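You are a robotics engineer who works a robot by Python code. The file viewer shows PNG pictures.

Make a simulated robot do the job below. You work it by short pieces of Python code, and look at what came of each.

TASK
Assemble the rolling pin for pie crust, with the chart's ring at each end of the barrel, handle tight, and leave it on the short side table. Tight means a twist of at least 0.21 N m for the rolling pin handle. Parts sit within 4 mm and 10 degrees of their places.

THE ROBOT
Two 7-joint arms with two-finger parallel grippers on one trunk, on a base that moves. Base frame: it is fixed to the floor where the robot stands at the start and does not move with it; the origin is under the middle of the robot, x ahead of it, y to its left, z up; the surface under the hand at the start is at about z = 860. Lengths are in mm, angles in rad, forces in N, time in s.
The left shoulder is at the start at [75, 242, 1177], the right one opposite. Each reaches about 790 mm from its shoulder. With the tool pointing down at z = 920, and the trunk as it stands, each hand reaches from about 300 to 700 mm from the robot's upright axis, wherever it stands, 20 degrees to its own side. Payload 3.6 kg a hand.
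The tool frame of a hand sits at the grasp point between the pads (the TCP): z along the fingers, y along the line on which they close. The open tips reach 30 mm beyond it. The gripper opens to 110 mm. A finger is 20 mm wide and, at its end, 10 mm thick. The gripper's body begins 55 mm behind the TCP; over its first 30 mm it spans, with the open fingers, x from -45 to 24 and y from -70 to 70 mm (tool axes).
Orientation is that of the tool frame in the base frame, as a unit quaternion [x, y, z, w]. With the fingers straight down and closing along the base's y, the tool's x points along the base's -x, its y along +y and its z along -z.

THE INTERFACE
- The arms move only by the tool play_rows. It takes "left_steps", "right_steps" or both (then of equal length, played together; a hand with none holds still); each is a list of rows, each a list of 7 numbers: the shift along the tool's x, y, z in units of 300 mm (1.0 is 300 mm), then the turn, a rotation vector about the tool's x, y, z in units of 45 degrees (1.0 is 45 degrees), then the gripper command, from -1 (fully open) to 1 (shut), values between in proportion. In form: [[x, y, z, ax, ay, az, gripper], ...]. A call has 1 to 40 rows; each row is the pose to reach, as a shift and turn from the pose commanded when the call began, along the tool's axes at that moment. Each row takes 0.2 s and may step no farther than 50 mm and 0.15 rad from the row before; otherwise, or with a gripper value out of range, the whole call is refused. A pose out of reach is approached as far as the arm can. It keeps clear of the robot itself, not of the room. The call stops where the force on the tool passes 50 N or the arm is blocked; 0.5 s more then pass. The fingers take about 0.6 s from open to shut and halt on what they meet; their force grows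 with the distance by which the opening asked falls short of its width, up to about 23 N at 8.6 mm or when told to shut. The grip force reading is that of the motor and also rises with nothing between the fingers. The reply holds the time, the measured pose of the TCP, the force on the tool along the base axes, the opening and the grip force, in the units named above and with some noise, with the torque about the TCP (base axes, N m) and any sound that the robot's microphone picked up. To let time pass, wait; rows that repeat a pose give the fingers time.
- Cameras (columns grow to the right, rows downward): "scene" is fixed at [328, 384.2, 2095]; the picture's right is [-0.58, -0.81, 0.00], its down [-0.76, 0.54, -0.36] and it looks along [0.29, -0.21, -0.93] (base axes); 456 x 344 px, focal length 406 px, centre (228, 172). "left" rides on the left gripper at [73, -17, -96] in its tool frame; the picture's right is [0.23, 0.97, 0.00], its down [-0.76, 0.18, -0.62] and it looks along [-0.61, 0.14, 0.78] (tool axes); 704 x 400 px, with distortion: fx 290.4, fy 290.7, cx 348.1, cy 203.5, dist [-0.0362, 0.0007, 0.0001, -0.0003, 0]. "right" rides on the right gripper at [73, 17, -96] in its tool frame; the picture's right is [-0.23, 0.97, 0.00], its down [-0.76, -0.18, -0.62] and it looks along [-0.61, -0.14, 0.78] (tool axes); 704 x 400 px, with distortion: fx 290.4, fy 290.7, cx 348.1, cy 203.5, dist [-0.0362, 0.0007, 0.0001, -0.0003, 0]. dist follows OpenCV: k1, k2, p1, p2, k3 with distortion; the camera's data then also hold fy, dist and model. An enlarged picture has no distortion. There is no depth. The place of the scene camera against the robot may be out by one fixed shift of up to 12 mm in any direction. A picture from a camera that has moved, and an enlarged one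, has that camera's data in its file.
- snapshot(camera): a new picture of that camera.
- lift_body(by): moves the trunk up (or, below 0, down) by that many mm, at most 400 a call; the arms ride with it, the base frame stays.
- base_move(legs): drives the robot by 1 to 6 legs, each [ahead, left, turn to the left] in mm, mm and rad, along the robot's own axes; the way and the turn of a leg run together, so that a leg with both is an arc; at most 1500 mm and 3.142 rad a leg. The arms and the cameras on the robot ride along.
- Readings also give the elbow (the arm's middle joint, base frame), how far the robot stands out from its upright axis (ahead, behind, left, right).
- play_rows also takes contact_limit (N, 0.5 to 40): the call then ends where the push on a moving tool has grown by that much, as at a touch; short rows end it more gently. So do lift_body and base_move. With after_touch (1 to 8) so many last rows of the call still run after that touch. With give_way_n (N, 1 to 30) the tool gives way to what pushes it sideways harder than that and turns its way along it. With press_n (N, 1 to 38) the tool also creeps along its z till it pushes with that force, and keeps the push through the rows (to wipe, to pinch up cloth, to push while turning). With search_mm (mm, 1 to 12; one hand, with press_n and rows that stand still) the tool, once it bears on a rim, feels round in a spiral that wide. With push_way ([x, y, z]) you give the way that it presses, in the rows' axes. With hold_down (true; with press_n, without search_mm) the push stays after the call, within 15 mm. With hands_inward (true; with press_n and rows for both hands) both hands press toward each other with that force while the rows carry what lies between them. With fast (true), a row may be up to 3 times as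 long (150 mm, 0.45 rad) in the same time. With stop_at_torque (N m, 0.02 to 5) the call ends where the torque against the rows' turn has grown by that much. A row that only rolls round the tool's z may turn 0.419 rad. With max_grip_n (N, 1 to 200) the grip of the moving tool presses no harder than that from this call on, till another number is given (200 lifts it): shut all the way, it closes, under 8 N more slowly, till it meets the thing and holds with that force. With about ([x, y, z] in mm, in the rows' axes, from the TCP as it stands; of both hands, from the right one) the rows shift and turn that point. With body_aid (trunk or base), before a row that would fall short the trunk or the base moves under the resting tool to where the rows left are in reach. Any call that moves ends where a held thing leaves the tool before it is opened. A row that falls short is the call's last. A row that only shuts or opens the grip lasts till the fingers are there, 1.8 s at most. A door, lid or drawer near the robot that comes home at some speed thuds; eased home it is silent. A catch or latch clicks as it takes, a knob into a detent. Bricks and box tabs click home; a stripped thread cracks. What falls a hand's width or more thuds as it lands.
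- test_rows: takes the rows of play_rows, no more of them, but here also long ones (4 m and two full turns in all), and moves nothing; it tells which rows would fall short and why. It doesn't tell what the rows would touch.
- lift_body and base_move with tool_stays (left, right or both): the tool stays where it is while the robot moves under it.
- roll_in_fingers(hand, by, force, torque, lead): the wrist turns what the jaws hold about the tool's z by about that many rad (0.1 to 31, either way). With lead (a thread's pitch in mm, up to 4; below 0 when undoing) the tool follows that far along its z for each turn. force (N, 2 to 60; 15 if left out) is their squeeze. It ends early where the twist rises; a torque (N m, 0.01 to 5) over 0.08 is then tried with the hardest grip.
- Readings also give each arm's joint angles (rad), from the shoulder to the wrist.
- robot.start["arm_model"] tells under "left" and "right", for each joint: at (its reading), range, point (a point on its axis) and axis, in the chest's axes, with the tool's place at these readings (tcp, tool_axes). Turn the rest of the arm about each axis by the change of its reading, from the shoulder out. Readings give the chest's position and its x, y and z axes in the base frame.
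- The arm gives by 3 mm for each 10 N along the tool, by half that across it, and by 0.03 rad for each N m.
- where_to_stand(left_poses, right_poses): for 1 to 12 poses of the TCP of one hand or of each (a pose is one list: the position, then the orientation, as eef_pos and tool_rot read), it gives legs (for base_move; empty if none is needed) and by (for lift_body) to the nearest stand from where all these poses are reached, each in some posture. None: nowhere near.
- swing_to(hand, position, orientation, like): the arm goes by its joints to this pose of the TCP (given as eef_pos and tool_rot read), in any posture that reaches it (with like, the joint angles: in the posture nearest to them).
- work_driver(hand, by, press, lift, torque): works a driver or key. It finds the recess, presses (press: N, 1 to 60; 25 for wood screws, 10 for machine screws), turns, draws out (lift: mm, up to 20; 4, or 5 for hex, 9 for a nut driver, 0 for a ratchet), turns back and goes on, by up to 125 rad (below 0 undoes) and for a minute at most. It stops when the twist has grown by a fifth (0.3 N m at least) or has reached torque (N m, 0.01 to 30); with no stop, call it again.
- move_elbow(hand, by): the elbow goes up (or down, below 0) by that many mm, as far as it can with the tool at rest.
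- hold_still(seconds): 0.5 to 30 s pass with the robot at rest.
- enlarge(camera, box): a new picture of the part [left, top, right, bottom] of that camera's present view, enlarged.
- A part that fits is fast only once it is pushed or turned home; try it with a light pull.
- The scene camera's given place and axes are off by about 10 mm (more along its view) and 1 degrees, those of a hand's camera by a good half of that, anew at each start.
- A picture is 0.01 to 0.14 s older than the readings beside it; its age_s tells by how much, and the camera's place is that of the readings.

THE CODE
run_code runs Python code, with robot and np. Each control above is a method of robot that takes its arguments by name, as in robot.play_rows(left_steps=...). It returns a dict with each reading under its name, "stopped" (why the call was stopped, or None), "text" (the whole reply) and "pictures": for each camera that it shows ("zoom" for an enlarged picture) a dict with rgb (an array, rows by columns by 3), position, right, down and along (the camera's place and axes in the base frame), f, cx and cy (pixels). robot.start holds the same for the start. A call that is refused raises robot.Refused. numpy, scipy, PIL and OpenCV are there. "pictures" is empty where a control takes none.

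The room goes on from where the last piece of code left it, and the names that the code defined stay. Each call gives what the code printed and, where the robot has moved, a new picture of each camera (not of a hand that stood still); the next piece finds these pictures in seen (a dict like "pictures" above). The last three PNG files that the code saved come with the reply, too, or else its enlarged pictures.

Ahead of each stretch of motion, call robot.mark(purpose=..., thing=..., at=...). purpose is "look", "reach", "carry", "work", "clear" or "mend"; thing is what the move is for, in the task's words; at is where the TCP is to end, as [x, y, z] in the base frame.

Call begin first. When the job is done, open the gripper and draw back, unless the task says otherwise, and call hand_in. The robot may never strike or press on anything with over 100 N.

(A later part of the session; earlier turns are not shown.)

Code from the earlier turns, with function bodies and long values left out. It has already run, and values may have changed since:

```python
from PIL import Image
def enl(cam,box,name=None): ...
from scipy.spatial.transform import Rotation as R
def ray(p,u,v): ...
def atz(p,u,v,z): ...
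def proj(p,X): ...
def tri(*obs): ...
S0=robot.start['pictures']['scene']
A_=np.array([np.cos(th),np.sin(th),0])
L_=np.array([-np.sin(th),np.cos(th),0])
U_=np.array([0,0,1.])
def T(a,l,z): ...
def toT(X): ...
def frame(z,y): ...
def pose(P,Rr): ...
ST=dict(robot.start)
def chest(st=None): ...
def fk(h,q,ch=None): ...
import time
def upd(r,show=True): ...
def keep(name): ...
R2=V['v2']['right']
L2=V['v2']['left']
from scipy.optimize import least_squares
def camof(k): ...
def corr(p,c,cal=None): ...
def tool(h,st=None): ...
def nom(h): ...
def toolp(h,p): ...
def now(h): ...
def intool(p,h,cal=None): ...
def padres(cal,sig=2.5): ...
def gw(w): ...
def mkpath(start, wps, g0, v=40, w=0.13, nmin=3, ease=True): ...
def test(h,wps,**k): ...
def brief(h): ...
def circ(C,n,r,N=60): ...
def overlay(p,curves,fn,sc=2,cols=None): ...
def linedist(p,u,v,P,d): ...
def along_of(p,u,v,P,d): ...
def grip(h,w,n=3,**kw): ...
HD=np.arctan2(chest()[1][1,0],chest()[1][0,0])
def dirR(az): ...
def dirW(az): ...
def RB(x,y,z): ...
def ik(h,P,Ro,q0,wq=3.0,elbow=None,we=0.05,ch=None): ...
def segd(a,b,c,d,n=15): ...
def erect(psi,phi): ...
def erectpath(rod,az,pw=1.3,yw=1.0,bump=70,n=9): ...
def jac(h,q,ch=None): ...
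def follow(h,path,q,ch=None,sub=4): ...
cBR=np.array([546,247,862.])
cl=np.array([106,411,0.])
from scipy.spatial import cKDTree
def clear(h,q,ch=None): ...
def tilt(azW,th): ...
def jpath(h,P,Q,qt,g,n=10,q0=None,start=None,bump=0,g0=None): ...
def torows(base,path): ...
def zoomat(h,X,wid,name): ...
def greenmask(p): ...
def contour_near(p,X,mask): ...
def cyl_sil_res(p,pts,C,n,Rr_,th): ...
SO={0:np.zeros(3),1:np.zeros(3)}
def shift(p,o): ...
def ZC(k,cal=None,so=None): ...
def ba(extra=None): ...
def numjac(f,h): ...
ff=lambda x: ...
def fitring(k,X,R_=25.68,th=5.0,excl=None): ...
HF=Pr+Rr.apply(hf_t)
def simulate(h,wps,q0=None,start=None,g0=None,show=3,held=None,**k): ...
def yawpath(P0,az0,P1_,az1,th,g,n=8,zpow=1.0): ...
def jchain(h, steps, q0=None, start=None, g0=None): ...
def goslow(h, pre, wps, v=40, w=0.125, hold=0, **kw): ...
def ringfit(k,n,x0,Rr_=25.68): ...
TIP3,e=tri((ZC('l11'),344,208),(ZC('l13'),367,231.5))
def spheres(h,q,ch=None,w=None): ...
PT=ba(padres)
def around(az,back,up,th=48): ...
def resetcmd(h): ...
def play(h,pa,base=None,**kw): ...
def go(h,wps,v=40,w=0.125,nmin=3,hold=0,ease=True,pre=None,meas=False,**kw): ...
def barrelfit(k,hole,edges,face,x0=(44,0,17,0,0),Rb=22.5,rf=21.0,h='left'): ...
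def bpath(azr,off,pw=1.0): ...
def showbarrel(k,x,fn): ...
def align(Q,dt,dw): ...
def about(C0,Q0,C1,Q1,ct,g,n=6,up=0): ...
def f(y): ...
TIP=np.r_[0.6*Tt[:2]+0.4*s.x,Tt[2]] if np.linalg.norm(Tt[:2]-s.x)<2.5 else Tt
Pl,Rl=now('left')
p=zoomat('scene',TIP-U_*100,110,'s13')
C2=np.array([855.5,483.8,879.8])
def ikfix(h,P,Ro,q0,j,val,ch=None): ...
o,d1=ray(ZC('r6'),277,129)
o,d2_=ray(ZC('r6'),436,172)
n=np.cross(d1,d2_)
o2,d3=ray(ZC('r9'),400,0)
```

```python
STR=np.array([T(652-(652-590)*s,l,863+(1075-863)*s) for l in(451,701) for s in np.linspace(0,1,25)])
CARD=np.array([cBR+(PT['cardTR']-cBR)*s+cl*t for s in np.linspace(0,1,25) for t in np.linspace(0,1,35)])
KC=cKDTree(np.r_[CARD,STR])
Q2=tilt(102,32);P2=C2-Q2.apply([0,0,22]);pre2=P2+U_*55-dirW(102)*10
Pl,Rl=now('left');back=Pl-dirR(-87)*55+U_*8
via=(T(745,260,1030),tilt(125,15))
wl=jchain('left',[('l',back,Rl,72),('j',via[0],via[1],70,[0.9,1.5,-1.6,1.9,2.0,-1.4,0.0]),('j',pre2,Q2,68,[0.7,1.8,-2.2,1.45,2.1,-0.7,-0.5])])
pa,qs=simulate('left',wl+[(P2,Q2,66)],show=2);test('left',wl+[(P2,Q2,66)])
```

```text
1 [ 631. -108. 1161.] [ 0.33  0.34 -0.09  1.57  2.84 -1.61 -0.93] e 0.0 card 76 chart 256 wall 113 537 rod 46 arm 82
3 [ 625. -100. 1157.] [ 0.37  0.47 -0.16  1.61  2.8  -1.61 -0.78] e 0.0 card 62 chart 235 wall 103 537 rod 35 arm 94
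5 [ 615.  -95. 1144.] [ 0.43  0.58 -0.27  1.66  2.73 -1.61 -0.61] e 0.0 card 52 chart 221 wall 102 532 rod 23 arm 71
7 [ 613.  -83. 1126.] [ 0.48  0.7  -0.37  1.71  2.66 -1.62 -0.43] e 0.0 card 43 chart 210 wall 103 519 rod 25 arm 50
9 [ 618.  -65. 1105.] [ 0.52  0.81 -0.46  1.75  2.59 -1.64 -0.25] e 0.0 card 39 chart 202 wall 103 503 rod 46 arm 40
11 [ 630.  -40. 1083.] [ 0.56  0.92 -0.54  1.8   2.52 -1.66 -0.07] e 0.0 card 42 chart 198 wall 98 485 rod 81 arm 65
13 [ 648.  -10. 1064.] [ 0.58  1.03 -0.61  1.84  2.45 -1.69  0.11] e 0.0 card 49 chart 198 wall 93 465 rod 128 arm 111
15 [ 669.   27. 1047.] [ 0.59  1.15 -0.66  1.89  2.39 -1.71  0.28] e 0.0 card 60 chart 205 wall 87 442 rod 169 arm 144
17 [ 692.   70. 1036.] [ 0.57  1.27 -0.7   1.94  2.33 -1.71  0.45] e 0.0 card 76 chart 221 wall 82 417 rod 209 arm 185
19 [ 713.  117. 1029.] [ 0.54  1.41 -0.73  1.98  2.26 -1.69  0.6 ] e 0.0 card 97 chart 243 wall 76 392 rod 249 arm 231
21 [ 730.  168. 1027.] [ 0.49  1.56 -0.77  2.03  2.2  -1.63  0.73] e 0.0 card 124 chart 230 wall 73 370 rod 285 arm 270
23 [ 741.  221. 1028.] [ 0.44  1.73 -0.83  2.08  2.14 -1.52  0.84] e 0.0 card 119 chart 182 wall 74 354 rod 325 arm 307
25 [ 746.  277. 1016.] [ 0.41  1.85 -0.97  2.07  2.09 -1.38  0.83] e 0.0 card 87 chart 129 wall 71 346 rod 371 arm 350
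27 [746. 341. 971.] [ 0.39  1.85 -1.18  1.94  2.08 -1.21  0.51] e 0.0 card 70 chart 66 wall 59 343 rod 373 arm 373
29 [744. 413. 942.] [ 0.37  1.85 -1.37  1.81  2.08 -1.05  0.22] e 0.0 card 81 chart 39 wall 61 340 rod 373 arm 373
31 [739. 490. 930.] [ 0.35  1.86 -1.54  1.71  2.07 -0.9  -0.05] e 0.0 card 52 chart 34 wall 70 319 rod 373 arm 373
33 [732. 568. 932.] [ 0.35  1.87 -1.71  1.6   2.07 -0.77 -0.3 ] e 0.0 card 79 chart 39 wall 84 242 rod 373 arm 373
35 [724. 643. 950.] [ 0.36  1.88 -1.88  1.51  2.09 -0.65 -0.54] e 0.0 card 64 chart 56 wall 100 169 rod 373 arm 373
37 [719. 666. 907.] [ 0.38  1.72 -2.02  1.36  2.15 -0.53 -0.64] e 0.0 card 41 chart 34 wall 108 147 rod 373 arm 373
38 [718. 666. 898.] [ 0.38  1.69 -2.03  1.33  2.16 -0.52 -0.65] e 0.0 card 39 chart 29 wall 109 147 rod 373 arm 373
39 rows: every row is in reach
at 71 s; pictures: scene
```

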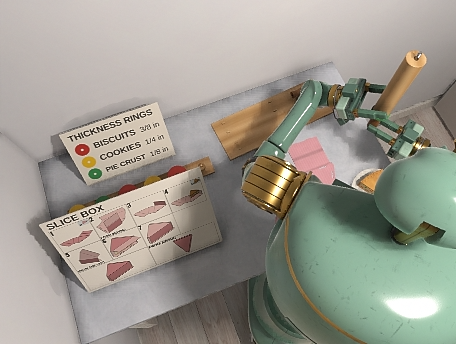

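```python
wl=[(Pl-dirR(-87)*50+U_*8,tilt(27,-106),72),(T(665,-75,1165),tilt(42,-78),72),(T(700,-20,1150),tilt(62,-48),70),(T(735,100,1100),tilt(82,-20),70),(T(745,290,1040),tilt(98,8),70),(T(738,480,995),tilt(102,24),68),(pre2,Q2,68)]
pa,qs=simulate('left',wl+[(P2,Q2,66)],show=2);test('left',wl+[(P2,Q2,66)])
```

```text
1 [ 628. -109. 1161.] [ 0.34  0.41 -0.11  1.64  2.73 -1.55 -0.88] e 0.0 card 67 chart 244 wall 111 537 rod 43 arm 96
3 [ 649.  -91. 1164.] [ 0.31  0.56 -0.07  1.78  2.55 -1.44 -0.76] e 0.0 card 34 chart 216 wall 100 512 rod 59 arm 109
5 [ 660.  -80. 1165.] [ 0.29  0.7  -0.06  1.92  2.33 -1.32 -0.61] e 0.0 card 9 chart 200 wall 99 482 rod 67 arm 110
7 [ 674.  -64. 1164.] [ 0.28  0.86 -0.07  2.05  2.13 -1.25 -0.38] e 0.0 card -4 chart 193 wall 104 451 rod 83 arm 116
9 [ 688.  -43. 1157.] [ 0.27  1.03 -0.08  2.15  1.97 -1.23 -0.12] e 0.0 card 17 chart 197 wall 114 424 rod 104 arm 124
11 [ 702.  -15. 1148.] [ 0.26  1.2  -0.1   2.23  1.86 -1.28  0.15] e 0.0 card 53 chart 213 wall 126 402 rod 134 arm 139
13 [ 719.   30. 1130.] [ 0.08  1.4  -0.01  2.27  1.84 -1.29  0.33] e 0.0 card 94 chart 252 wall 125 374 rod 179 arm 170
15 [ 733.   87. 1105.] [-0.32  1.34  0.39  2.31  1.86 -1.57  0.53] e 0.0 card 82 chart 255 wall 117 353 rod 235 arm 217
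17 [ 741.  157. 1080.] [-0.55  1.22  0.63  2.31  1.97 -1.91  0.66] e 0.0 card 53 chart 259 wall 109 329 rod 295 arm 280
19 [ 744.  231. 1057.] [-0.75  1.1   0.81  2.28  2.04 -2.14  0.73] e 0.0 card 33 chart 192 wall 105 302 rod 350 arm 336
21 [ 745.  305. 1036.] [-0.91  0.99  0.91  2.23  2.06 -2.29  0.73] e 0.0 card 35 chart 121 wall 101 279 rod 373 arm 373
23 [ 743.  381. 1018.] [-0.98  0.85  0.98  2.14  2.01 -2.39  0.6 ] e 0.0 card 29 chart 78 wall 94 263 rod 373 arm 373
25 [ 739.  456. 1001.] [-0.99  0.73  1.01  2.02  1.92 -2.46  0.43] e 0.0 card 13 chart 71 wall 88 257 rod 373 arm 373
27 [734. 532. 986.] [-0.91  0.61  1.08  1.86  1.73 -2.49  0.16] e 0.0 card -11 chart 68 wall 89 264 rod 373 arm 373
29 [728. 609. 974.] [-0.83  0.54  1.18  1.67  1.45 -2.38 -0.22] e 0.0 card -25 chart 66 wall 95 205 rod 373 arm 373
31 [720. 663. 931.] [-0.81  0.54  1.14  1.42  1.16 -2.06 -0.52] e 0.0 card -39 chart 47 wall 104 149 rod 373 arm 373
33 [718. 666. 898.] [-0.78  0.55  1.07  1.33  1.08 -1.92 -0.58] e 0.0 card -43 chart 29 wall 108 147 rod 373 arm 373
34 rows: every row is in reach
at 71 s; pictures: scene
```

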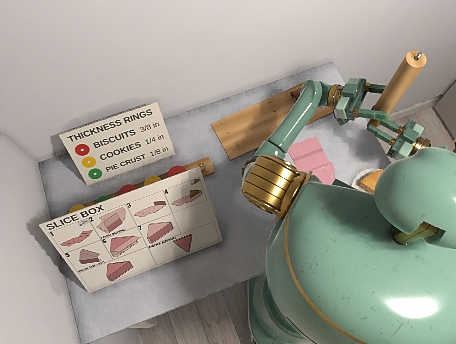

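```python
def fromwrist(W,Q,g): return (W+Q.apply([0,0,190]),Q,g)
print(toT(Pl-Rl.apply([0,0,190])))
wl1=[(Pl-dirR(-87)*50+U_*3,tilt(27,-108),72),fromwrist(T(785,0,1160),tilt(42,-82),72),fromwrist(T(785,15,1215),tilt(60,-50),70),fromwrist(T(785,35,1245),tilt(78,-18),70)]
pa,qs=simulate('left',wl1,show=2);test('left',wl1)
P_,Q_,_=wl1[-1];print(toT(fk('left',qs[-1])[2][3]))
wl2=[(T(755,200,1030),tilt(92,4),70),(T(740,450,995),tilt(102,24),68),(pre2,Q2,68)]
for v in(-1.2,-1.6,-2.0):
    q,e=ikfix('left',P_,Q_,qs[-1],2,(v+qs[-1][2])/2);q,e=ikfix('left',P_,Q_,q,2,v);print('elbow',q.round(2),toT(fk('left',q)[2][3]).round())
    pa2,qs2=simulate('left',wl2+[(P2,Q2,66)],q0=q,start=(P_,Q_),show=2)
```

```text
[ 724.856  -26.441 1068.441]
1 [ 628. -107. 1157.] [ 0.33  0.39 -0.1   1.62  2.75 -1.57 -0.9 ] e 0.0 card 67 chart 245 wall 112 537 rod 43 arm 94
3 [ 655. -122. 1151.] [ 0.39  0.48 -0.12  1.65  2.53 -1.46 -0.82] e 0.0 card 61 chart 233 wall 96 537 rod 32 arm 90
5 [ 675. -155. 1137.] [ 0.48  0.52 -0.19  1.64  2.26 -1.34 -0.73] e 0.0 card 71 chart 235 wall 87 537 rod 33 arm 71
7 [ 697. -150. 1122.] [ 0.51  0.62 -0.25  1.71  2.04 -1.28 -0.53] e 0.0 card 58 chart 221 wall 82 537 rod 54 arm 66
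9 [ 723. -138. 1105.] [ 0.55  0.73 -0.33  1.75  1.86 -1.29 -0.31] e 0.0 card 52 chart 211 wall 76 524 rod 82 arm 75
11 [ 749. -122. 1091.] [ 0.62  0.81 -0.42  1.77  1.73 -1.38 -0.07] e 0.0 card 58 chart 209 wall 74 518 rod 110 arm 96
13 [ 768.  -92. 1079.] [ 0.69  0.89 -0.52  1.79  1.71 -1.54  0.19] e 0.0 card 66 chart 207 wall 72 508 rod 137 arm 123
15 [ 782.  -46. 1068.] [ 0.74  0.99 -0.61  1.83  1.75 -1.71  0.42] e 0.0 card 72 chart 207 wall 65 491 rod 168 arm 159
17 [ 787.  -24. 1064.] [ 0.76  1.03 -0.65  1.85  1.78 -1.79  0.52] e 0.0 card 74 chart 209 wall 62 483 rod 179 arm 176
18 rows: every row is in reach
[ 735.77   315.022 1190.627]
elbow [ 1.17  1.17 -1.2   1.85  1.81 -1.48  0.45] [ 753.  323. 1253.]
1 [ 779.   22. 1057.] [ 1.15  1.28 -1.22  1.95  1.83 -1.52  0.53] e 0.0 card 111 chart 246 wall 70 445 rod 201 arm 196
3 [ 768.   99. 1045.] [ 1.11  1.46 -1.27  2.08  1.87 -1.55  0.6 ] e 0.0 card 118 chart 267 wall 82 397 rod 249 arm 237
5 [ 758.  177. 1033.] [ 1.05  1.63 -1.32  2.17  1.88 -1.56  0.62] e 0.0 card 133 chart 230 wall 91 356 rod 303 arm 286
7 [ 750.  255. 1022.] [ 1.    1.8  -1.4   2.2   1.87 -1.51  0.54] e 0.0 card 88 chart 155 wall 97 323 rod 359 arm 344
9 [ 746.  333. 1012.] [ 0.96  1.94 -1.51  2.16  1.86 -1.45  0.41] e 0.0 card 67 chart 91 wall 93 302 rod 373 arm 373
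11 [ 742.  411. 1001.] [ 0.93  2.02 -1.63  2.07  1.83 -1.39  0.27] e 0.0 card 66 chart 69 wall 87 291 rod 373 arm 373
13 [737. 489. 990.] [ 0.92  2.07 -1.78  1.94  1.79 -1.29  0.09] e 0.0 card 63 chart 68 wall 87 284 rod 373 arm 373
15 [731. 567. 981.] [ 0.96  2.1  -1.95  1.78  1.77 -1.16 -0.14] e 0.0 card 60 chart 67 wall 92 246 rod 373 arm 373
17 [725. 644. 963.] [ 1.04  2.07 -2.16  1.55  1.79 -1.03 -0.37] e 0.0 card 59 chart 63 wall 99 169 rod 373 arm 373
19 [719. 666. 908.] [ 1.19  1.89 -2.49  1.36  1.83 -0.83 -0.45] e 0.0 card 41 chart 34 wall 105 147 rod 373 arm 373
20 [718. 666. 898.] [ 1.22  1.86 -2.56  1.33  1.85 -0.79 -0.46] e 0.0 card 39 chart 29 wall 105 147 rod 373 arm 373
elbow [ 1.49  1.19 -1.6   1.85  1.83 -1.32  0.41] [ 758.  320. 1288.]
1 [ 779.   22. 1057.] [ 1.49  1.29 -1.63  1.95  1.84 -1.39  0.49] e 0.0 card 131 chart 268 wall 70 448 rod 201 arm 196
3 [ 768.   99. 1045.] [ 1.48  1.46 -1.67  2.08  1.87 -1.5   0.59] e 0.0 card 126 chart 274 wall 82 399 rod 249 arm 237
5 [ 758.  177. 1033.] [ 1.45  1.63 -1.71  2.17  1.88 -1.59  0.63] e 0.0 card 128 chart 230 wall 91 354 rod 303 arm 286
7 [ 750.  255. 1022.] [ 1.41  1.8  -1.75  2.2   1.88 -1.64  0.57] e 0.0 card 88 chart 155 wall 97 314 rod 360 arm 344
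9 [ 746.  333. 1012.] [ 1.37  1.95 -1.8   2.16  1.87 -1.65  0.46] e 0.0 card 67 chart 91 wall 93 285 rod 373 arm 373
11 [ 742.  411. 1001.] [ 1.34  2.06 -1.88  2.07  1.84 -1.64  0.33] e 0.0 card 65 chart 69 wall 87 267 rod 373 arm 373
13 [737. 489. 990.] [ 1.34  2.14 -1.97  1.94  1.77 -1.59  0.15] e 0.0 card 63 chart 68 wall 87 255 rod 373 arm 373
15 [731. 567. 981.] [ 1.39  2.22 -2.07  1.78  1.71 -1.51 -0.09] e 0.0 card 60 chart 67 wall 92 244 rod 373 arm 373
17 [725. 644. 963.] [ 1.47  2.23 -2.2   1.55  1.65 -1.41 -0.31] e 0.0 card 53 chart 63 wall 98 169 rod 373 arm 373
19 [719. 666. 908.] [ 1.67  2.17 -2.47  1.36  1.57 -1.27 -0.38] e 0.0 card 20 chart 34 wall 103 147 rod 373 arm 373
20 [718. 666. 898.] [ 1.71  2.16 -2.51  1.33  1.56 -1.25 -0.39] e 0.0 card 16 chart 29 wall 104 147 rod 373 arm 373
elbow [ 1.81  1.17 -2.    1.85  1.86 -1.15  0.37] [ 759.  313. 1323.]
1 [ 779.   22. 1057.] [ 1.84  1.27 -2.04  1.95  1.86 -1.25  0.46] e 0.0 card 148 chart 294 wall 70 454 rod 201 arm 196
3 [ 768.   99. 1045.] [ 1.87  1.45 -2.09  2.08  1.87 -1.43  0.57] e 0.0 card 135 chart 283 wall 82 402 rod 249 arm 237
5 [ 758.  177. 1033.] [ 1.87  1.64 -2.11  2.17  1.89 -1.63  0.64] e 0.0 card 122 chart 230 wall 91 352 rod 303 arm 286
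7 [ 750.  255. 1022.] [ 1.83  1.84 -2.09  2.2   1.9  -1.79  0.62] e 0.0 card 88 chart 155 wall 97 307 rod 361 arm 344
9 [ 746.  333. 1012.] [ 1.78  2.01 -2.07  2.16  1.9  -1.89  0.53] e 0.0 card 67 chart 91 wall 93 274 rod 373 arm 373
11 [ 742.  411. 1001.] [ 1.73  2.14 -2.07  2.07  1.86 -1.94  0.4 ] e 0.0 card 65 chart 69 wall 87 254 rod 373 arm 373
13 [737. 489. 990.] [ 1.74  2.26 -2.1   1.94  1.77 -1.94  0.21] e 0.0 card 56 chart 68 wall 86 241 rod 373 arm 373
15 [731. 567. 981.] [ 1.78  2.37 -2.1   1.78  1.66 -1.9  -0.05] e 0.0 card 37 chart 67 wall 91 234 rod 373 arm 373
17 [725. 644. 963.] [ 1.85  2.41 -2.13  1.55  1.52 -1.8  -0.31] e 0.0 card 16 chart 63 wall 98 169 rod 373 arm 373
19 [719. 666. 908.] [ 2.    2.4  -2.3   1.36  1.37 -1.65 -0.42] e 0.0 card -22 chart 34 wall 104 147 rod 373 arm 373
20 [718. 666. 898.] [ 2.03  2.4  -2.32  1.33  1.35 -1.62 -0.43] e 0.0 card -29 chart 29 wall 105 147 rod 373 arm 373
at 71 s; pictures: scene
```

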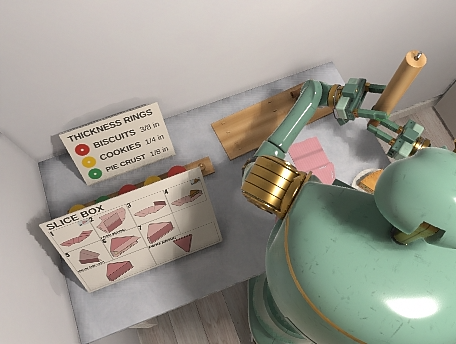

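```python
rodp=np.linspace(HF-U_*5,TIP,30);START=now('left');Q0_=np.array(ST['left_joint angles'])
def mk1(v):
    v=v.reshape(-1,5);return [(T(*u[:3]),tilt(u[3],u[4]),72) for u in v]
def cost1(v,verbose=False):
    w=mk1(v);pa=mkpath(START,w,70,v=50,w=0.16,ease=False);qs=follow('left',pa,Q0_);c=len(pa)*0.6
    for i,q in enumerate(qs):
        S=spheres('left',q);C=np.array([s[0] for s in S]);r_=np.array([s[1] for s in S])
        dr=np.min(np.linalg.norm(C[:,None]-rodp[None],axis=2).min(1)-r_);dc=np.min(KC.query(C)[0]-r_);dw=np.min(928-C@A_-r_)
        c+=max(0,min(30+20*i,62)-dr)**2*0.02+max(0,75-dc)**2*0.01+max(0,65-dw)**2*0.01+max(0,q[4]-2.75)**2*300
    c+=(qs[-1][2]+0.95)**2*60
    Ps=np.array([START[0]]+[x_[0] for x_ in w]+[T(755,200,1030)]);c+=np.linalg.norm(np.diff(Ps,axis=0),axis=1).sum()*0.02
    return c
v=np.array([[630,-106,1160,27,-108],[680,-105,1165,42,-82],[735,-110,1150,60,-50],[780,-50,1110,78,-18.]]).ravel()
rng=np.random.default_rng(0);best=cost1(v);t0=time.time();sg=np.tile([8,8,10,4,4.],4);sg[:5]*=0.4;print(best)
while time.time()-t0<45:
    u=v+sg*rng.normal(size=20)*(rng.random(20)<0.35);c=cost1(u)
    if c<best: best,v=c,u
print(best,v.reshape(-1,5).round())
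wl1=mk1(v);pa,qs=simulate('left',wl1+wl2+[(P2,Q2,66)],show=2);test('left',wl1+wl2+[(P2,Q2,66)])
```

```text
116.7314124640663
19.022694697139258 [[ 638. -123. 1155.   31. -112.]
 [ 693. -143. 1161.   37. -107.]
 [ 730. -180. 1164.   62.  -65.]
 [ 737. -112. 1143.   60.  -15.]]
1 [ 640. -123. 1155.] [ 0.35  0.35 -0.08  1.58  2.71 -1.53 -0.94] e 0.0 card 78 chart 255 wall 111 537 rod 28 arm 88
3 [ 698. -148. 1162.] [ 0.48  0.41 -0.08  1.47  2.57 -1.45 -0.91] e 0.0 card 88 chart 253 wall 69 537 rod 57 arm 111
5 [ 714. -164. 1163.] [ 0.52  0.5  -0.15  1.57  2.29 -1.27 -0.75] e 0.0 card 78 chart 240 wall 64 537 rod 72 arm 114
7 [ 723. -176. 1164.] [ 0.59  0.61 -0.26  1.67  1.99 -1.14 -0.49] e 0.0 card 74 chart 231 wall 71 537 rod 86 arm 117
9 [ 729. -180. 1164.] [ 0.69  0.7  -0.4   1.76  1.71 -1.16 -0.14] e 0.0 card 80 chart 229 wall 86 537 rod 91 arm 119
11 [ 734. -172. 1162.] [ 0.87  0.75 -0.55  1.74  1.73 -1.4   0.09] e 0.0 card 102 chart 240 wall 89 537 rod 92 arm 116
13 [ 736. -154. 1156.] [ 1.03  0.78 -0.7   1.71  1.83 -1.66  0.27] e 0.0 card 122 chart 256 wall 96 537 rod 93 arm 110
15 [ 736. -127. 1148.] [ 1.17  0.79 -0.86  1.7   1.97 -1.92  0.44] e 0.0 card 139 chart 274 wall 106 537 rod 95 arm 110
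17 [ 740.  -77. 1129.] [ 1.21  0.89 -0.98  1.78  2.07 -2.05  0.64] e 0.0 card 135 chart 265 wall 105 537 rod 113 arm 126
19 [ 746.   -5. 1099.] [ 1.11  1.1  -0.99  1.94  2.07 -2.    0.73] e 0.0 card 111 chart 239 wall 100 494 rod 160 arm 160
21 [ 751.   68. 1070.] [ 0.97  1.31 -0.98  2.07  2.01 -1.87  0.72] e 0.0 card 103 chart 242 wall 96 430 rod 215 arm 214
23 [ 755.  142. 1045.] [ 0.84  1.53 -1.02  2.15  1.93 -1.67  0.66] e 0.0 card 122 chart 268 wall 93 377 rod 275 arm 261
25 [ 755.  219. 1026.] [ 0.76  1.73 -1.13  2.18  1.87 -1.48  0.57] e 0.0 card 110 chart 188 wall 93 342 rod 336 arm 317
27 [ 751.  296. 1015.] [ 0.71  1.89 -1.26  2.17  1.86 -1.37  0.43] e 0.0 card 75 chart 116 wall 91 323 rod 373 arm 373
29 [ 746.  374. 1006.] [ 0.68  1.99 -1.41  2.11  1.85 -1.28  0.29] e 0.0 card 68 chart 70 wall 88 313 rod 373 arm 373
31 [740. 452. 995.] [ 0.66  2.04 -1.56  2.    1.83 -1.2   0.16] e 0.0 card 64 chart 68 wall 86 309 rod 373 arm 373
33 [734. 529. 985.] [ 0.68  2.06 -1.75  1.87  1.81 -1.05 -0.07] e 0.0 card 61 chart 67 wall 90 285 rod 373 arm 373
35 [728. 607. 974.] [ 0.73  2.04 -1.94  1.67  1.84 -0.92 -0.31] e 0.0 card 58 chart 66 wall 96 206 rod 373 arm 373
37 [720. 663. 931.] [ 0.81  1.88 -2.23  1.42  1.93 -0.74 -0.49] e 0.0 card 48 chart 47 wall 104 149 rod 373 arm 373
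39 [718. 666. 898.] [ 0.85  1.75 -2.39  1.33  2.01 -0.62 -0.55] e 0.0 card 39 chart 29 wall 107 147 rod 373 arm 373
40 rows: every row is in reach
at 71 s; pictures: scene
```

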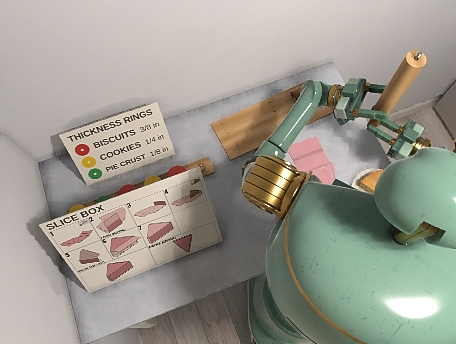

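```python
wl1=[(Pl-dirR(-87)*50+U_*2,tilt(27,-113),76),(T(693,-122,1160),tilt(37,-105),76),(T(730,-165,1162),tilt(58,-65),72),(T(740,-105,1140),tilt(64,-15),70)]
pa,qs=simulate('left',wl1+wl2[:1],show=1,v=32)
pa2,qs2=simulate('left',wl2[1:]+[(P2,Q2,66)],q0=qs[-1],start=wl2[0][:2],show=4)
ok=min(clear('left',q)['card'][0] for q in qs)>58
if ok:
    robot.mark(purpose='reach',thing='second green pie crust ring',at=[float(v) for v in P2])
    r=go('left',wl1+wl2[:1],v=32)
    pa2,qs2=simulate('left',wl2[1:]+[(P2,Q2,66)],show=2)
```

```text
0 [ 602. -127. 1154.] [ 0.32  0.28 -0.12  1.6   2.75 -1.55 -0.96] e 0.0 card 86 chart 269 wall 141 537 rod 26 arm 50
1 [ 621. -110. 1155.] [ 0.31  0.34 -0.09  1.61  2.78 -1.58 -0.93] e 0.0 card 73 chart 254 wall 122 537 rod 36 arm 79
2 [ 651. -104. 1157.] [ 0.34  0.4  -0.06  1.58  2.77 -1.57 -0.91] e 0.0 card 66 chart 243 wall 97 537 rod 50 arm 105
3 [ 680. -115. 1159.] [ 0.39  0.43 -0.05  1.53  2.7  -1.53 -0.91] e 0.0 card 70 chart 242 wall 77 537 rod 55 arm 112
4 [ 698. -126. 1160.] [ 0.42  0.46 -0.05  1.54  2.58 -1.45 -0.89] e 0.0 card 70 chart 238 wall 68 537 rod 61 arm 114
5 [ 706. -136. 1161.] [ 0.45  0.51 -0.09  1.58  2.44 -1.36 -0.82] e 0.0 card 67 chart 233 wall 63 537 rod 65 arm 113
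6 [ 713. -146. 1161.] [ 0.49  0.55 -0.13  1.61  2.3  -1.29 -0.73] e 0.0 card 65 chart 229 wall 62 537 rod 71 arm 113
7 [ 719. -154. 1162.] [ 0.53  0.6  -0.19  1.65  2.16 -1.23 -0.61] e 0.0 card 65 chart 225 wall 63 537 rod 77 arm 113
8 [ 724. -161. 1162.] [ 0.58  0.65 -0.26  1.69  2.02 -1.19 -0.48] e 0.0 card 67 chart 223 wall 66 537 rod 83 arm 113
9 [ 727. -165. 1162.] [ 0.64  0.7  -0.33  1.73  1.89 -1.19 -0.32] e 0.0 card 71 chart 223 wall 72 537 rod 88 arm 114
10 [ 731. -165. 1162.] [ 0.71  0.74 -0.4   1.75  1.8  -1.24 -0.16] e 0.0 card 78 chart 224 wall 78 537 rod 92 arm 115
11 [ 734. -161. 1161.] [ 0.8   0.77 -0.48  1.75  1.79 -1.35 -0.03] e 0.0 card 89 chart 229 wall 80 537 rod 95 arm 114
12 [ 736. -155. 1159.] [ 0.88  0.79 -0.56  1.75  1.8  -1.47  0.1 ] e 0.0 card 99 chart 235 wall 84 537 rod 96 arm 113
13 [ 737. -146. 1155.] [ 0.96  0.81 -0.64  1.75  1.83 -1.59  0.21] e 0.0 card 110 chart 243 wall 90 537 rod 97 arm 111
14 [ 737. -136. 1152.] [ 1.04  0.82 -0.72  1.74  1.87 -1.72  0.32] e 0.0 card 120 chart 251 wall 97 537 rod 98 arm 110
15 [ 738. -125. 1147.] [ 1.11  0.82 -0.8   1.73  1.93 -1.84  0.43] e 0.0 card 129 chart 261 wall 103 537 rod 99 arm 111
16 [ 739. -112. 1143.] [ 1.18  0.82 -0.89  1.72  1.99 -1.97  0.53] e 0.0 card 137 chart 271 wall 105 537 rod 100 arm 114
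17 [ 742.  -91. 1135.] [ 1.21  0.86 -0.96  1.75  2.05 -2.05  0.64] e 0.0 card 138 chart 271 wall 104 537 rod 106 arm 121
18 [ 744.  -62. 1124.] [ 1.19  0.93 -0.98  1.82  2.07 -2.05  0.72] e 0.0 card 130 chart 258 wall 102 537 rod 121 arm 133
19 [ 746.  -32. 1114.] [ 1.16  1.01 -0.99  1.88  2.08 -2.04  0.77] e 0.0 card 120 chart 248 wall 101 521 rod 139 arm 145
20 [ 747.   -3. 1103.] [ 1.12  1.1  -0.99  1.95  2.08 -2.02  0.8 ] e 0.0 card 112 chart 240 wall 99 495 rod 159 arm 162
21 [ 749.   27. 1092.] [ 1.07  1.18 -0.99  2.    2.07 -1.99  0.81] e 0.0 card 107 chart 238 wall 98 469 rod 180 arm 181
22 [ 750.   56. 1082.] [ 1.02  1.27 -0.99  2.05  2.05 -1.94  0.81] e 0.0 card 105 chart 240 wall 98 443 rod 203 arm 203
23 [ 751.   86. 1071.] [ 0.96  1.36 -1.    2.1   2.03 -1.87  0.78] e 0.0 card 107 chart 249 wall 97 418 rod 226 arm 224
24 [ 752.  116. 1060.] [ 0.91  1.45 -1.01  2.13  1.99 -1.79  0.75] e 0.0 card 113 chart 263 wall 96 396 rod 250 arm 242
25 [ 753.  145. 1050.] [ 0.86  1.54 -1.03  2.16  1.95 -1.7   0.7 ] e 0.0 card 124 chart 266 wall 95 376 rod 275 arm 262
26 [ 754.  175. 1039.] [ 0.82  1.63 -1.07  2.18  1.91 -1.6   0.65] e 0.0 card 135 chart 234 wall 94 359 rod 299 arm 283
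27 [ 755.  193. 1032.] [ 0.8   1.67 -1.1   2.18  1.88 -1.54  0.62] e 0.0 card 126 chart 214 wall 94 351 rod 315 arm 297
28 [ 755.  200. 1030.] [ 0.79  1.69 -1.12  2.18  1.87 -1.52  0.61] e 0.0 card 121 chart 207 wall 94 348 rod 321 arm 302
3 [ 749.  318. 1015.] [ 0.73  1.93 -1.31  2.17  1.86 -1.36  0.4 ] e 0.0 card 70 chart 101 wall 92 317 rod 373 arm 373
7 [739. 465. 993.] [ 0.68  2.04 -1.6   1.98  1.82 -1.19  0.13] e 0.0 card 63 chart 68 wall 86 306 rod 373 arm 373
11 [728. 612. 973.] [ 0.75  2.04 -1.97  1.66  1.84 -0.92 -0.32] e 0.0 card 58 chart 66 wall 97 201 rod 373 arm 373
15 [718. 666. 898.] [ 0.88  1.75 -2.41  1.33  2.   -0.63 -0.54] e 0.0 card 39 chart 29 wall 107 147 rod 373 arm 373
stopped: None | t 77.3 | P [ 781.6    9.3 1029.7] z [-0.005  0.072 -0.997] x [-0.032  0.997  0.072]
 F [-0.2, 0.4, -0.3] T [-0.03, 0.02, 0.02] w 71.2 gf 0.0 q [0.815, 1.684, -1.136, 2.182, 1.881, -1.532, 0.611] elb [787.6, 263.9, 1327.1]
 extra {"left joints allow a turn about the tool's z of": [3.491, -2.269]}
 err [ 0.7 -2.2 -0.3] [ 0.12  0.17 -0.15]
1 [ 754.  242. 1025.] [ 0.79  1.78 -1.2   2.18  1.88 -1.47  0.53] e 0.0 card 98 chart 166 wall 93 333 rod 351 arm 335
3 [ 749.  316. 1015.] [ 0.75  1.92 -1.32  2.16  1.87 -1.37  0.4 ] e 0.0 card 71 chart 102 wall 91 316 rod 373 arm 373
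5 [ 744.  390. 1005.] [ 0.72  2.   -1.46  2.1   1.85 -1.29  0.27] e 0.0 card 67 chart 69 wall 88 308 rod 373 arm 373
7 [739. 464. 993.] [ 0.7   2.04 -1.61  1.99  1.82 -1.2   0.13] e 0.0 card 63 chart 68 wall 86 304 rod 373 arm 373
9 [734. 538. 984.] [ 0.73  2.07 -1.79  1.85  1.8  -1.07 -0.09] e 0.0 card 61 chart 67 wall 91 276 rod 373 arm 373
11 [728. 612. 973.] [ 0.78  2.04 -1.98  1.66  1.83 -0.94 -0.32] e 0.0 card 58 chart 66 wall 97 201 rod 373 arm 373
13 [720. 663. 930.] [ 0.87  1.88 -2.26  1.42  1.91 -0.76 -0.48] e 0.0 card 48 chart 46 wall 104 149 rod 373 arm 373
15 [718. 666. 898.] [ 0.91  1.76 -2.42  1.33  1.99 -0.64 -0.53] e 0.0 card 39 chart 29 wall 107 147 rod 373 arm 373
at 77 s; pictures: scene, right, left
```

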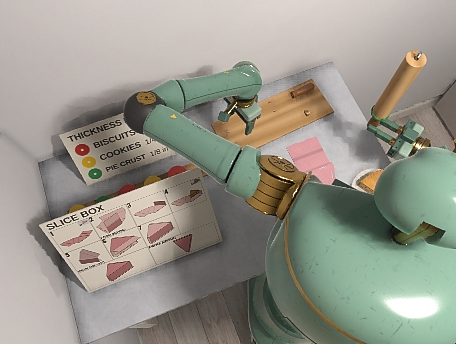

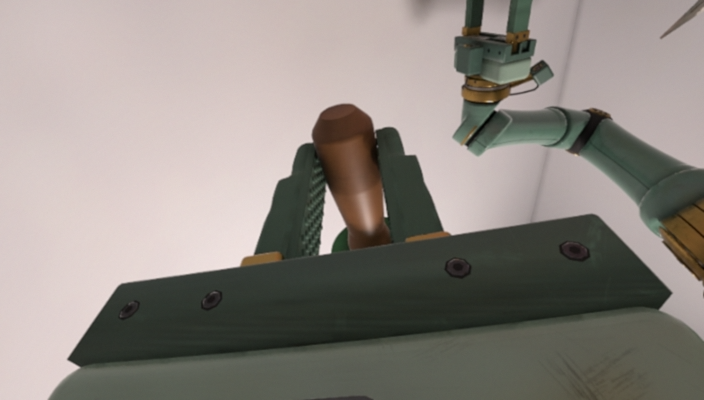

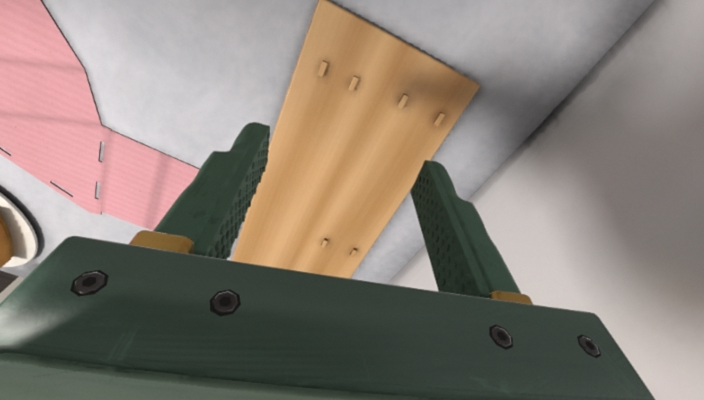

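```python
ct,e=tri((ZC('l6'),374,380),(shift(corr(R2,'right'),SO[1]),690,211),(corr(S0,'scene'),59,135));cb,e2=tri((ZC('l6'),416,172),(ZC('r9'),530,291),(ZC('s5'),167,97));print(toT(ct),e,toT(cb),e2)
tl,e=tri((shift(corr(L2,'left'),SO[1]),609,210),(ZC('s4'),44,168));print('card top left',toT(tl),e,toT(CARD[-1]))
CHART=np.array([cb+(ct-cb)*s-L_*300*t for s in np.linspace(0,1,15) for t in np.linspace(0,1,25)]);KH=cKDTree(CHART)
pa2,qs2=simulate('left',wl2[1:],show=0);m=min(min(clear('left',q)['chart'][0],clear('left',q)['card'][0]) for q in qs2);print(m)
if m>40 and toT(tl)[0]<640:
    r=go('left',wl2[1:],v=32);print(clear('left',ST['left_joint angles']))
    p=zoomat('left',C2,200,'l28')
    data=[]
    for k in('l28',):
        p=ZC(k);c=contour_near(p,C2,greenmask(p))[::10];data.append((p,c))
    ff=lambda x:np.concatenate([cyl_sil_res(p,c,x[:3]+U_*1.5,U_,25.68,3.0) for p,c in data])
    s=least_squares(ff,C2,loss='cauchy',jac=numjac(ff,0.05));print(s.x,np.median(np.abs(s.fun)))
    overlay(p,[circ(s.x+U_*1.5,U_,25.68),circ(s.x+U_*2.5,U_,5.9)],'o.png');C2m=s.x
```

```text
[ 903.4    711.169 1033.136] [2.4, 1.3, 1.3] [799.113 711.246 858.69 ] [0.6, 0.1, 0.6]
card top left [ 624.455  789.029 1125.046] [2.1, 2.1] [ 624.009  795.477 1122.225]
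58
stopped: None | t 81.1 | P [860.1 463.1 954.4] z [-0.11   0.514 -0.851] x [-0.177  0.832  0.526]
 F [0.1, -0.7, 0.3] T [-0.01, 0.03, 0.01] w 68.2 gf 0.2 q [0.792, 1.96, -2.133, 1.494, 1.897, -0.819, -0.464] elb [742.6, 332.9, 1369.2]
 extra {"left joints allow a turn about the tool's z of": [2.618, -4.189]}
 err [0.1 0.5 1. ] [-0.3  -0.01  0.02]
{'card': (57, 'finger'), 'chart': (65, 'hand'), 'wall': (102, 'wrist'), 'lwall': (155, 'finger')}
[857.137 480.97  880.737] 0.26311046660006626
at 81 s; pictures: scene, left, o.png
```

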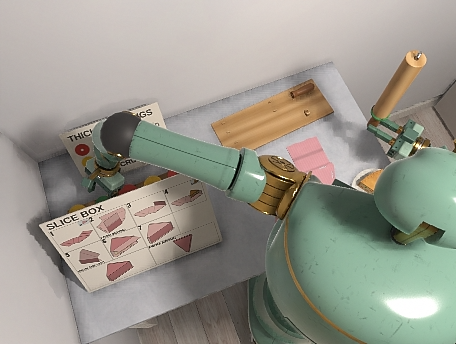

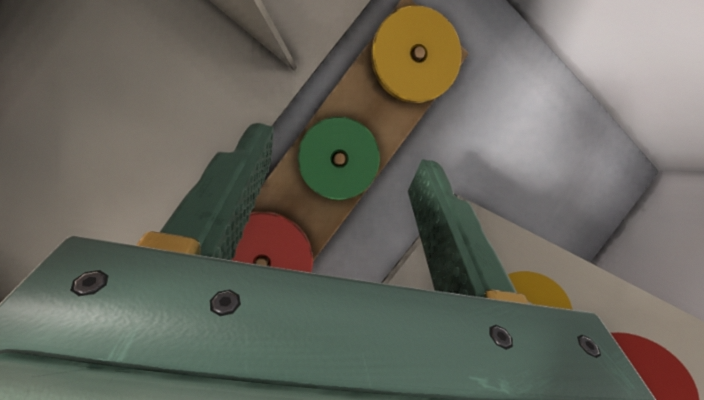

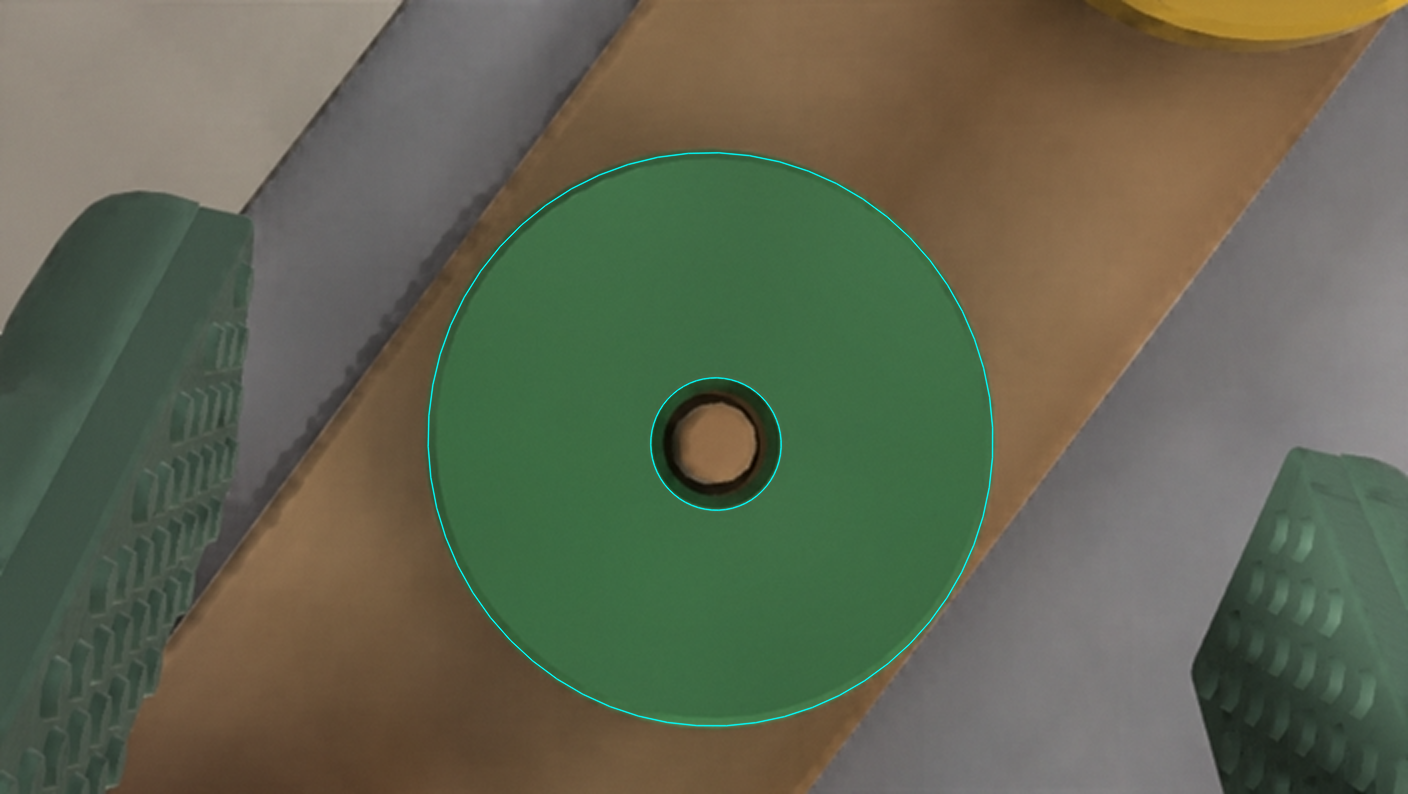

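```python
P2=C2m-Q2.apply([0,0.5,22])
r=go('left',[(P2,Q2,66)],v=18)
if not r['stopped']: r=grip('left',0,2)
GR2=now('left');p=zoomat('left',C2m,260,'l29')
o,d=ray(ZC('s13'),309,65);o2,d2_=ray(ZC('s9'),318,69.5)
dT=(o+d*(1373-o[2])/d[2])-(o2+d2_*(1374-o2[2])/d2_[2]);print('tip shift',dT,now('right')[0])
TIP=TIP3+dT
azT=np.degrees(HD)+5;Qt=tilt(azT,32)
PA=TIP+U_*35-dirW(azT)*40+dirW(azT+90)*55-Qt.apply([0,0,22])
wl=jchain('left',[('l',pre2+U_*5,Q2,0),('l',T(740,450,1000),tilt(102,24),0),('l',T(760,200,1040),tilt(80,15),0),('j',PA,Qt,0,[2.0,0.7,-1.2,2.0,2.3,-2.4,-0.8],20)])
PB=TIP+U_*8-Qt.apply([0,0,22])
pa,qs=simulate('left',wl+[(PB,Qt,0),(PB-U_*28,Qt,0)],show=2,v=36);test('left',wl+[(PB,Qt,0),(PB-U_*28,Qt,0)])
```

```text
stopped: None | t 82.7 | P [859.1 470.  899.7] z [-0.111  0.52  -0.847] x [-0.179  0.828  0.532]
 F [0.1, 0.8, 0.4] T [-0.01, 0.04, 0.0] w 65.4 gf 0.0 q [0.721, 1.74, -2.279, 1.346, 2.039, -0.599, -0.555] elb [774.3, 299.7, 1319.5]
 extra {"left joints allow a turn about the tool's z of": [2.443, -3.665]}
 err [0.1 0.5 0.3] [ 0.14 -0.06  0.17]
stopped: None | t 83.5 | P [858.8 470.2 899.2] z [-0.111  0.521 -0.846] x [-0.179  0.827  0.532]
 F [-0.7, -0.3, -0.7] T [-0.02, 0.01, 0.02] w 50.2 gf 22.7 q [0.723, 1.738, -2.283, 1.344, 2.04, -0.599, -0.555] elb [772.9, 296.7, 1320.1]
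 extra {'left_mean force': [-0.03, 0.24, 0.11], 'right_mean force': [0.25, 0.03, -4.02], "left joints allow a turn about the tool's z of": [2.443, -3.665]}
tip shift [ 3.21   2.658 -1.   ] [ 511.181 -292.323 1049.465]
1 [721. 661. 941.] [ 0.7   1.89 -2.13  1.46  1.94 -0.73 -0.49] e 0.0 card 55 chart 57 wall 103 156 rod 372 arm 373
3 [727. 611. 979.] [ 0.63  2.04 -1.9   1.68  1.87 -0.87 -0.34] e 0.0 card 57 chart 74 wall 97 207 rod 372 arm 373
5 [733. 541. 988.] [ 0.58  2.08 -1.72  1.86  1.83 -0.98 -0.12] e 0.0 card 60 chart 76 wall 92 275 rod 372 arm 373
7 [738. 472. 997.] [ 0.56  2.07 -1.54  1.99  1.84 -1.11  0.09] e 0.0 card 63 chart 77 wall 87 315 rod 372 arm 373
9 [ 744.  403. 1007.] [ 0.54  2.02 -1.36  2.09  1.85 -1.25  0.24] e 0.0 card 71 chart 79 wall 86 321 rod 372 arm 373
11 [ 751.  333. 1016.] [ 0.54  1.92 -1.16  2.15  1.89 -1.43  0.37] e 0.0 card 81 chart 95 wall 87 331 rod 372 arm 373
13 [ 757.  264. 1026.] [ 0.54  1.76 -0.97  2.15  1.95 -1.66  0.51] e 0.0 card 109 chart 148 wall 87 346 rod 343 arm 350
15 [ 760.  196. 1041.] [ 0.6   1.55 -0.82  2.13  2.04 -1.95  0.63] e 0.0 card 122 chart 214 wall 87 372 rod 293 arm 299
17 [ 756.  147. 1068.] [ 0.69  1.44 -0.75  2.12  2.15 -2.06  0.51] e 0.0 card 107 chart 241 wall 90 392 rod 270 arm 273
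19 [ 751.  100. 1101.] [ 0.82  1.32 -0.71  2.1   2.25 -2.2   0.41] e 0.0 card 98 chart 222 wall 99 421 rod 240 arm 252
21 [ 743.   58. 1138.] [ 0.96  1.2  -0.71  2.08  2.36 -2.34  0.33] e 0.0 card 100 chart 215 wall 113 457 rod 206 arm 237
23 [ 732.   22. 1178.] [ 1.12  1.09 -0.73  2.05  2.47 -2.45  0.26] e 0.0 card 115 chart 226 wall 116 494 rod 175 arm 220
25 [ 718.   -8. 1220.] [ 1.27  0.99 -0.76  2.02  2.56 -2.56  0.17] e 0.0 card 136 chart 249 wall 111 530 rod 147 arm 215
27 [ 701.  -32. 1263.] [ 1.42  0.9  -0.8   2.    2.65 -2.65  0.09] e 0.0 card 157 chart 281 wall 110 536 rod 115 arm 225
29 [ 681.  -50. 1304.] [ 1.56  0.81 -0.85  1.98  2.74 -2.73 -0.  ] e 0.0 card 177 chart 318 wall 112 536 rod 77 arm 244
31 [ 658.  -62. 1343.] [ 1.7   0.74 -0.9   1.96  2.82 -2.8  -0.09] e 0.0 card 194 chart 357 wall 119 536 rod 58 arm 269
33 [ 633.  -67. 1380.] [ 1.86  0.67 -0.98  1.95  2.86 -2.82 -0.23] e 0.0 card 206 chart 398 wall 130 536 rod 44 arm 287
35 [ 604.  -67. 1418.] [ 2.05  0.62 -1.08  1.94  2.86 -2.77 -0.44] e 0.0 card 215 chart 438 wall 148 536 rod 41 arm 311
37 [ 581. -104. 1418.] [ 2.04  0.48 -1.09  1.87  2.78 -2.8  -0.48] e 0.0 card 218 chart 459 wall 166 536 rod 22 arm 296
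39 [ 578. -134. 1380.] [ 1.9   0.41 -1.07  1.88  2.66 -2.82 -0.46] e 0.0 card 218 chart 454 wall 168 536 rod 19 arm 254
40 [ 578. -134. 1372.] [ 1.87  0.42 -1.07  1.9   2.64 -2.81 -0.45] e 0.0 card 217 chart 450 wall 166 536 rod 19 arm 246
39 rows: every row is in reach
at 83 s; pictures: scene, left, 430_zoom.png
```

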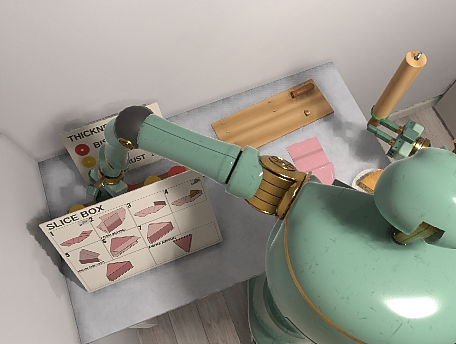

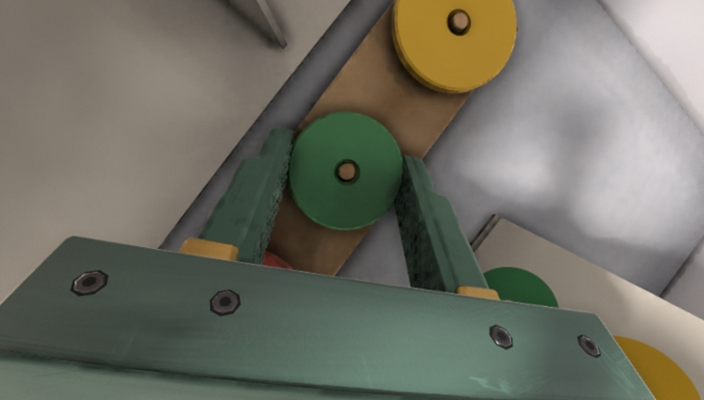

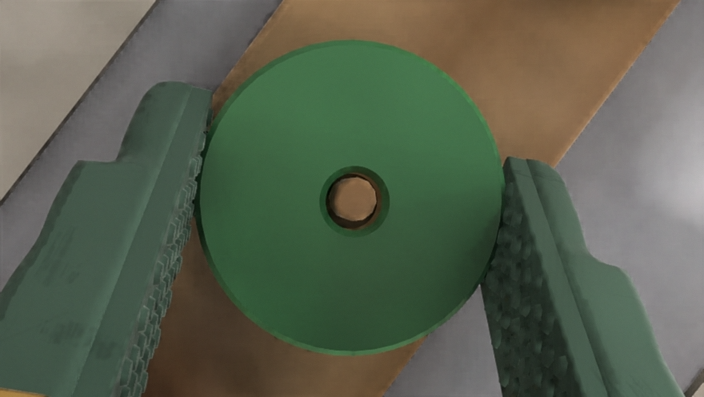

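```python
azT=np.degrees(HD)-30;Qt=tilt(azT,32)
PA=TIP+U_*38-dirW(azT)*50+dirW(azT+90)*50-Qt.apply([0,0,22])
wl=jchain('left',[('l',pre2+U_*5,Q2,0),('l',T(740,450,1000),tilt(102,24),0),('l',T(760,200,1040),tilt(88,8),0),('j',PA,Qt,0,[2.0,0.9,-1.1,2.0,2.3,-2.1,-1.5],45)])
PB=TIP+U_*8-Qt.apply([0,0,22])
pa,qs=simulate('left',wl+[(PB,Qt,0),(PB-U_*28,Qt,0)],show=2,v=36);test('left',wl+[(PB,Qt,0),(PB-U_*28,Qt,0)])
```

```text
1 [721. 661. 941.] [ 0.7   1.89 -2.13  1.46  1.94 -0.73 -0.49] e 0.0 card 55 chart 57 wall 103 156 rod 372 arm 373
3 [728. 610. 979.] [ 0.63  2.05 -1.9   1.68  1.87 -0.87 -0.34] e 0.0 card 57 chart 74 wall 97 208 rod 372 arm 373
5 [733. 540. 989.] [ 0.58  2.08 -1.71  1.86  1.83 -0.98 -0.12] e 0.0 card 60 chart 76 wall 91 277 rod 372 arm 373
7 [738. 469. 997.] [ 0.56  2.06 -1.53  1.99  1.84 -1.11  0.09] e 0.0 card 64 chart 77 wall 87 315 rod 372 arm 373
9 [ 744.  399. 1008.] [ 0.56  2.03 -1.36  2.1   1.86 -1.22  0.24] e 0.0 card 69 chart 80 wall 86 320 rod 372 arm 373
11 [ 750.  329. 1016.] [ 0.56  1.94 -1.19  2.15  1.89 -1.35  0.38] e 0.0 card 75 chart 99 wall 87 328 rod 372 arm 373
13 [ 756.  259. 1026.] [ 0.58  1.8  -1.02  2.17  1.93 -1.51  0.51] e 0.0 card 99 chart 152 wall 89 340 rod 352 arm 347
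15 [ 760.  193. 1043.] [ 0.62  1.65 -0.88  2.16  1.97 -1.68  0.58] e 0.0 card 138 chart 216 wall 86 358 rod 311 arm 301
17 [ 762.  156. 1072.] [ 0.69  1.58 -0.8   2.14  2.07 -1.76  0.39] e 0.0 card 130 chart 252 wall 83 367 rod 297 arm 293
19 [ 763.  120. 1103.] [ 0.77  1.49 -0.73  2.12  2.16 -1.88  0.23] e 0.0 card 119 chart 257 wall 85 384 rod 271 arm 281
21 [ 761.   86. 1136.] [ 0.87  1.39 -0.67  2.08  2.25 -2.01  0.1 ] e 0.0 card 110 chart 238 wall 91 407 rod 246 arm 264
23 [ 758.   55. 1170.] [ 0.98  1.28 -0.65  2.05  2.33 -2.14 -0.02] e 0.0 card 107 chart 227 wall 96 436 rod 223 arm 253
25 [ 752.   27. 1204.] [ 1.09  1.18 -0.64  2.01  2.41 -2.25 -0.14] e 0.0 card 113 chart 227 wall 87 467 rod 202 arm 245
27 [ 744.    2. 1238.] [ 1.2   1.08 -0.63  1.97  2.47 -2.35 -0.27] e 0.0 card 125 chart 236 wall 83 498 rod 183 arm 245
29 [ 734.  -19. 1271.] [ 1.29  0.99 -0.63  1.94  2.53 -2.44 -0.4 ] e 0.0 card 139 chart 253 wall 86 528 rod 153 arm 251
31 [ 721.  -37. 1302.] [ 1.38  0.91 -0.63  1.91  2.59 -2.53 -0.53] e 0.0 card 153 chart 275 wall 97 536 rod 125 arm 262
33 [ 707.  -51. 1332.] [ 1.46  0.83 -0.63  1.88  2.64 -2.61 -0.66] e 0.0 card 168 chart 299 wall 111 536 rod 105 arm 277
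35 [ 689.  -62. 1360.] [ 1.53  0.76 -0.63  1.87  2.7  -2.68 -0.78] e 0.0 card 179 chart 323 wall 115 536 rod 85 arm 294
37 [ 670.  -69. 1386.] [ 1.61  0.7  -0.63  1.86  2.76 -2.75 -0.9 ] e 0.0 card 190 chart 349 wall 120 536 rod 63 arm 306
39 [ 649.  -73. 1412.] [ 1.69  0.64 -0.65  1.86  2.83 -2.83 -1.03] e 0.0 card 199 chart 375 wall 126 536 rod 53 arm 318
41 [ 622.  -79. 1429.] [ 1.75  0.58 -0.67  1.87  2.86 -2.86 -1.13] e 0.0 card 206 chart 400 wall 135 536 rod 49 arm 321
43 [ 585. -131. 1402.] [ 1.68  0.4  -0.69  1.86  2.69 -2.86 -1.08] e 0.0 card 212 chart 426 wall 159 536 rod 21 arm 276
45 [ 584. -131. 1372.] [ 1.58  0.41 -0.67  1.94  2.64 -2.86 -1.07] e 0.0 card 207 chart 410 wall 157 536 rod 19 arm 247
44 rows: every row is in reach
at 83 s; pictures: scene
```

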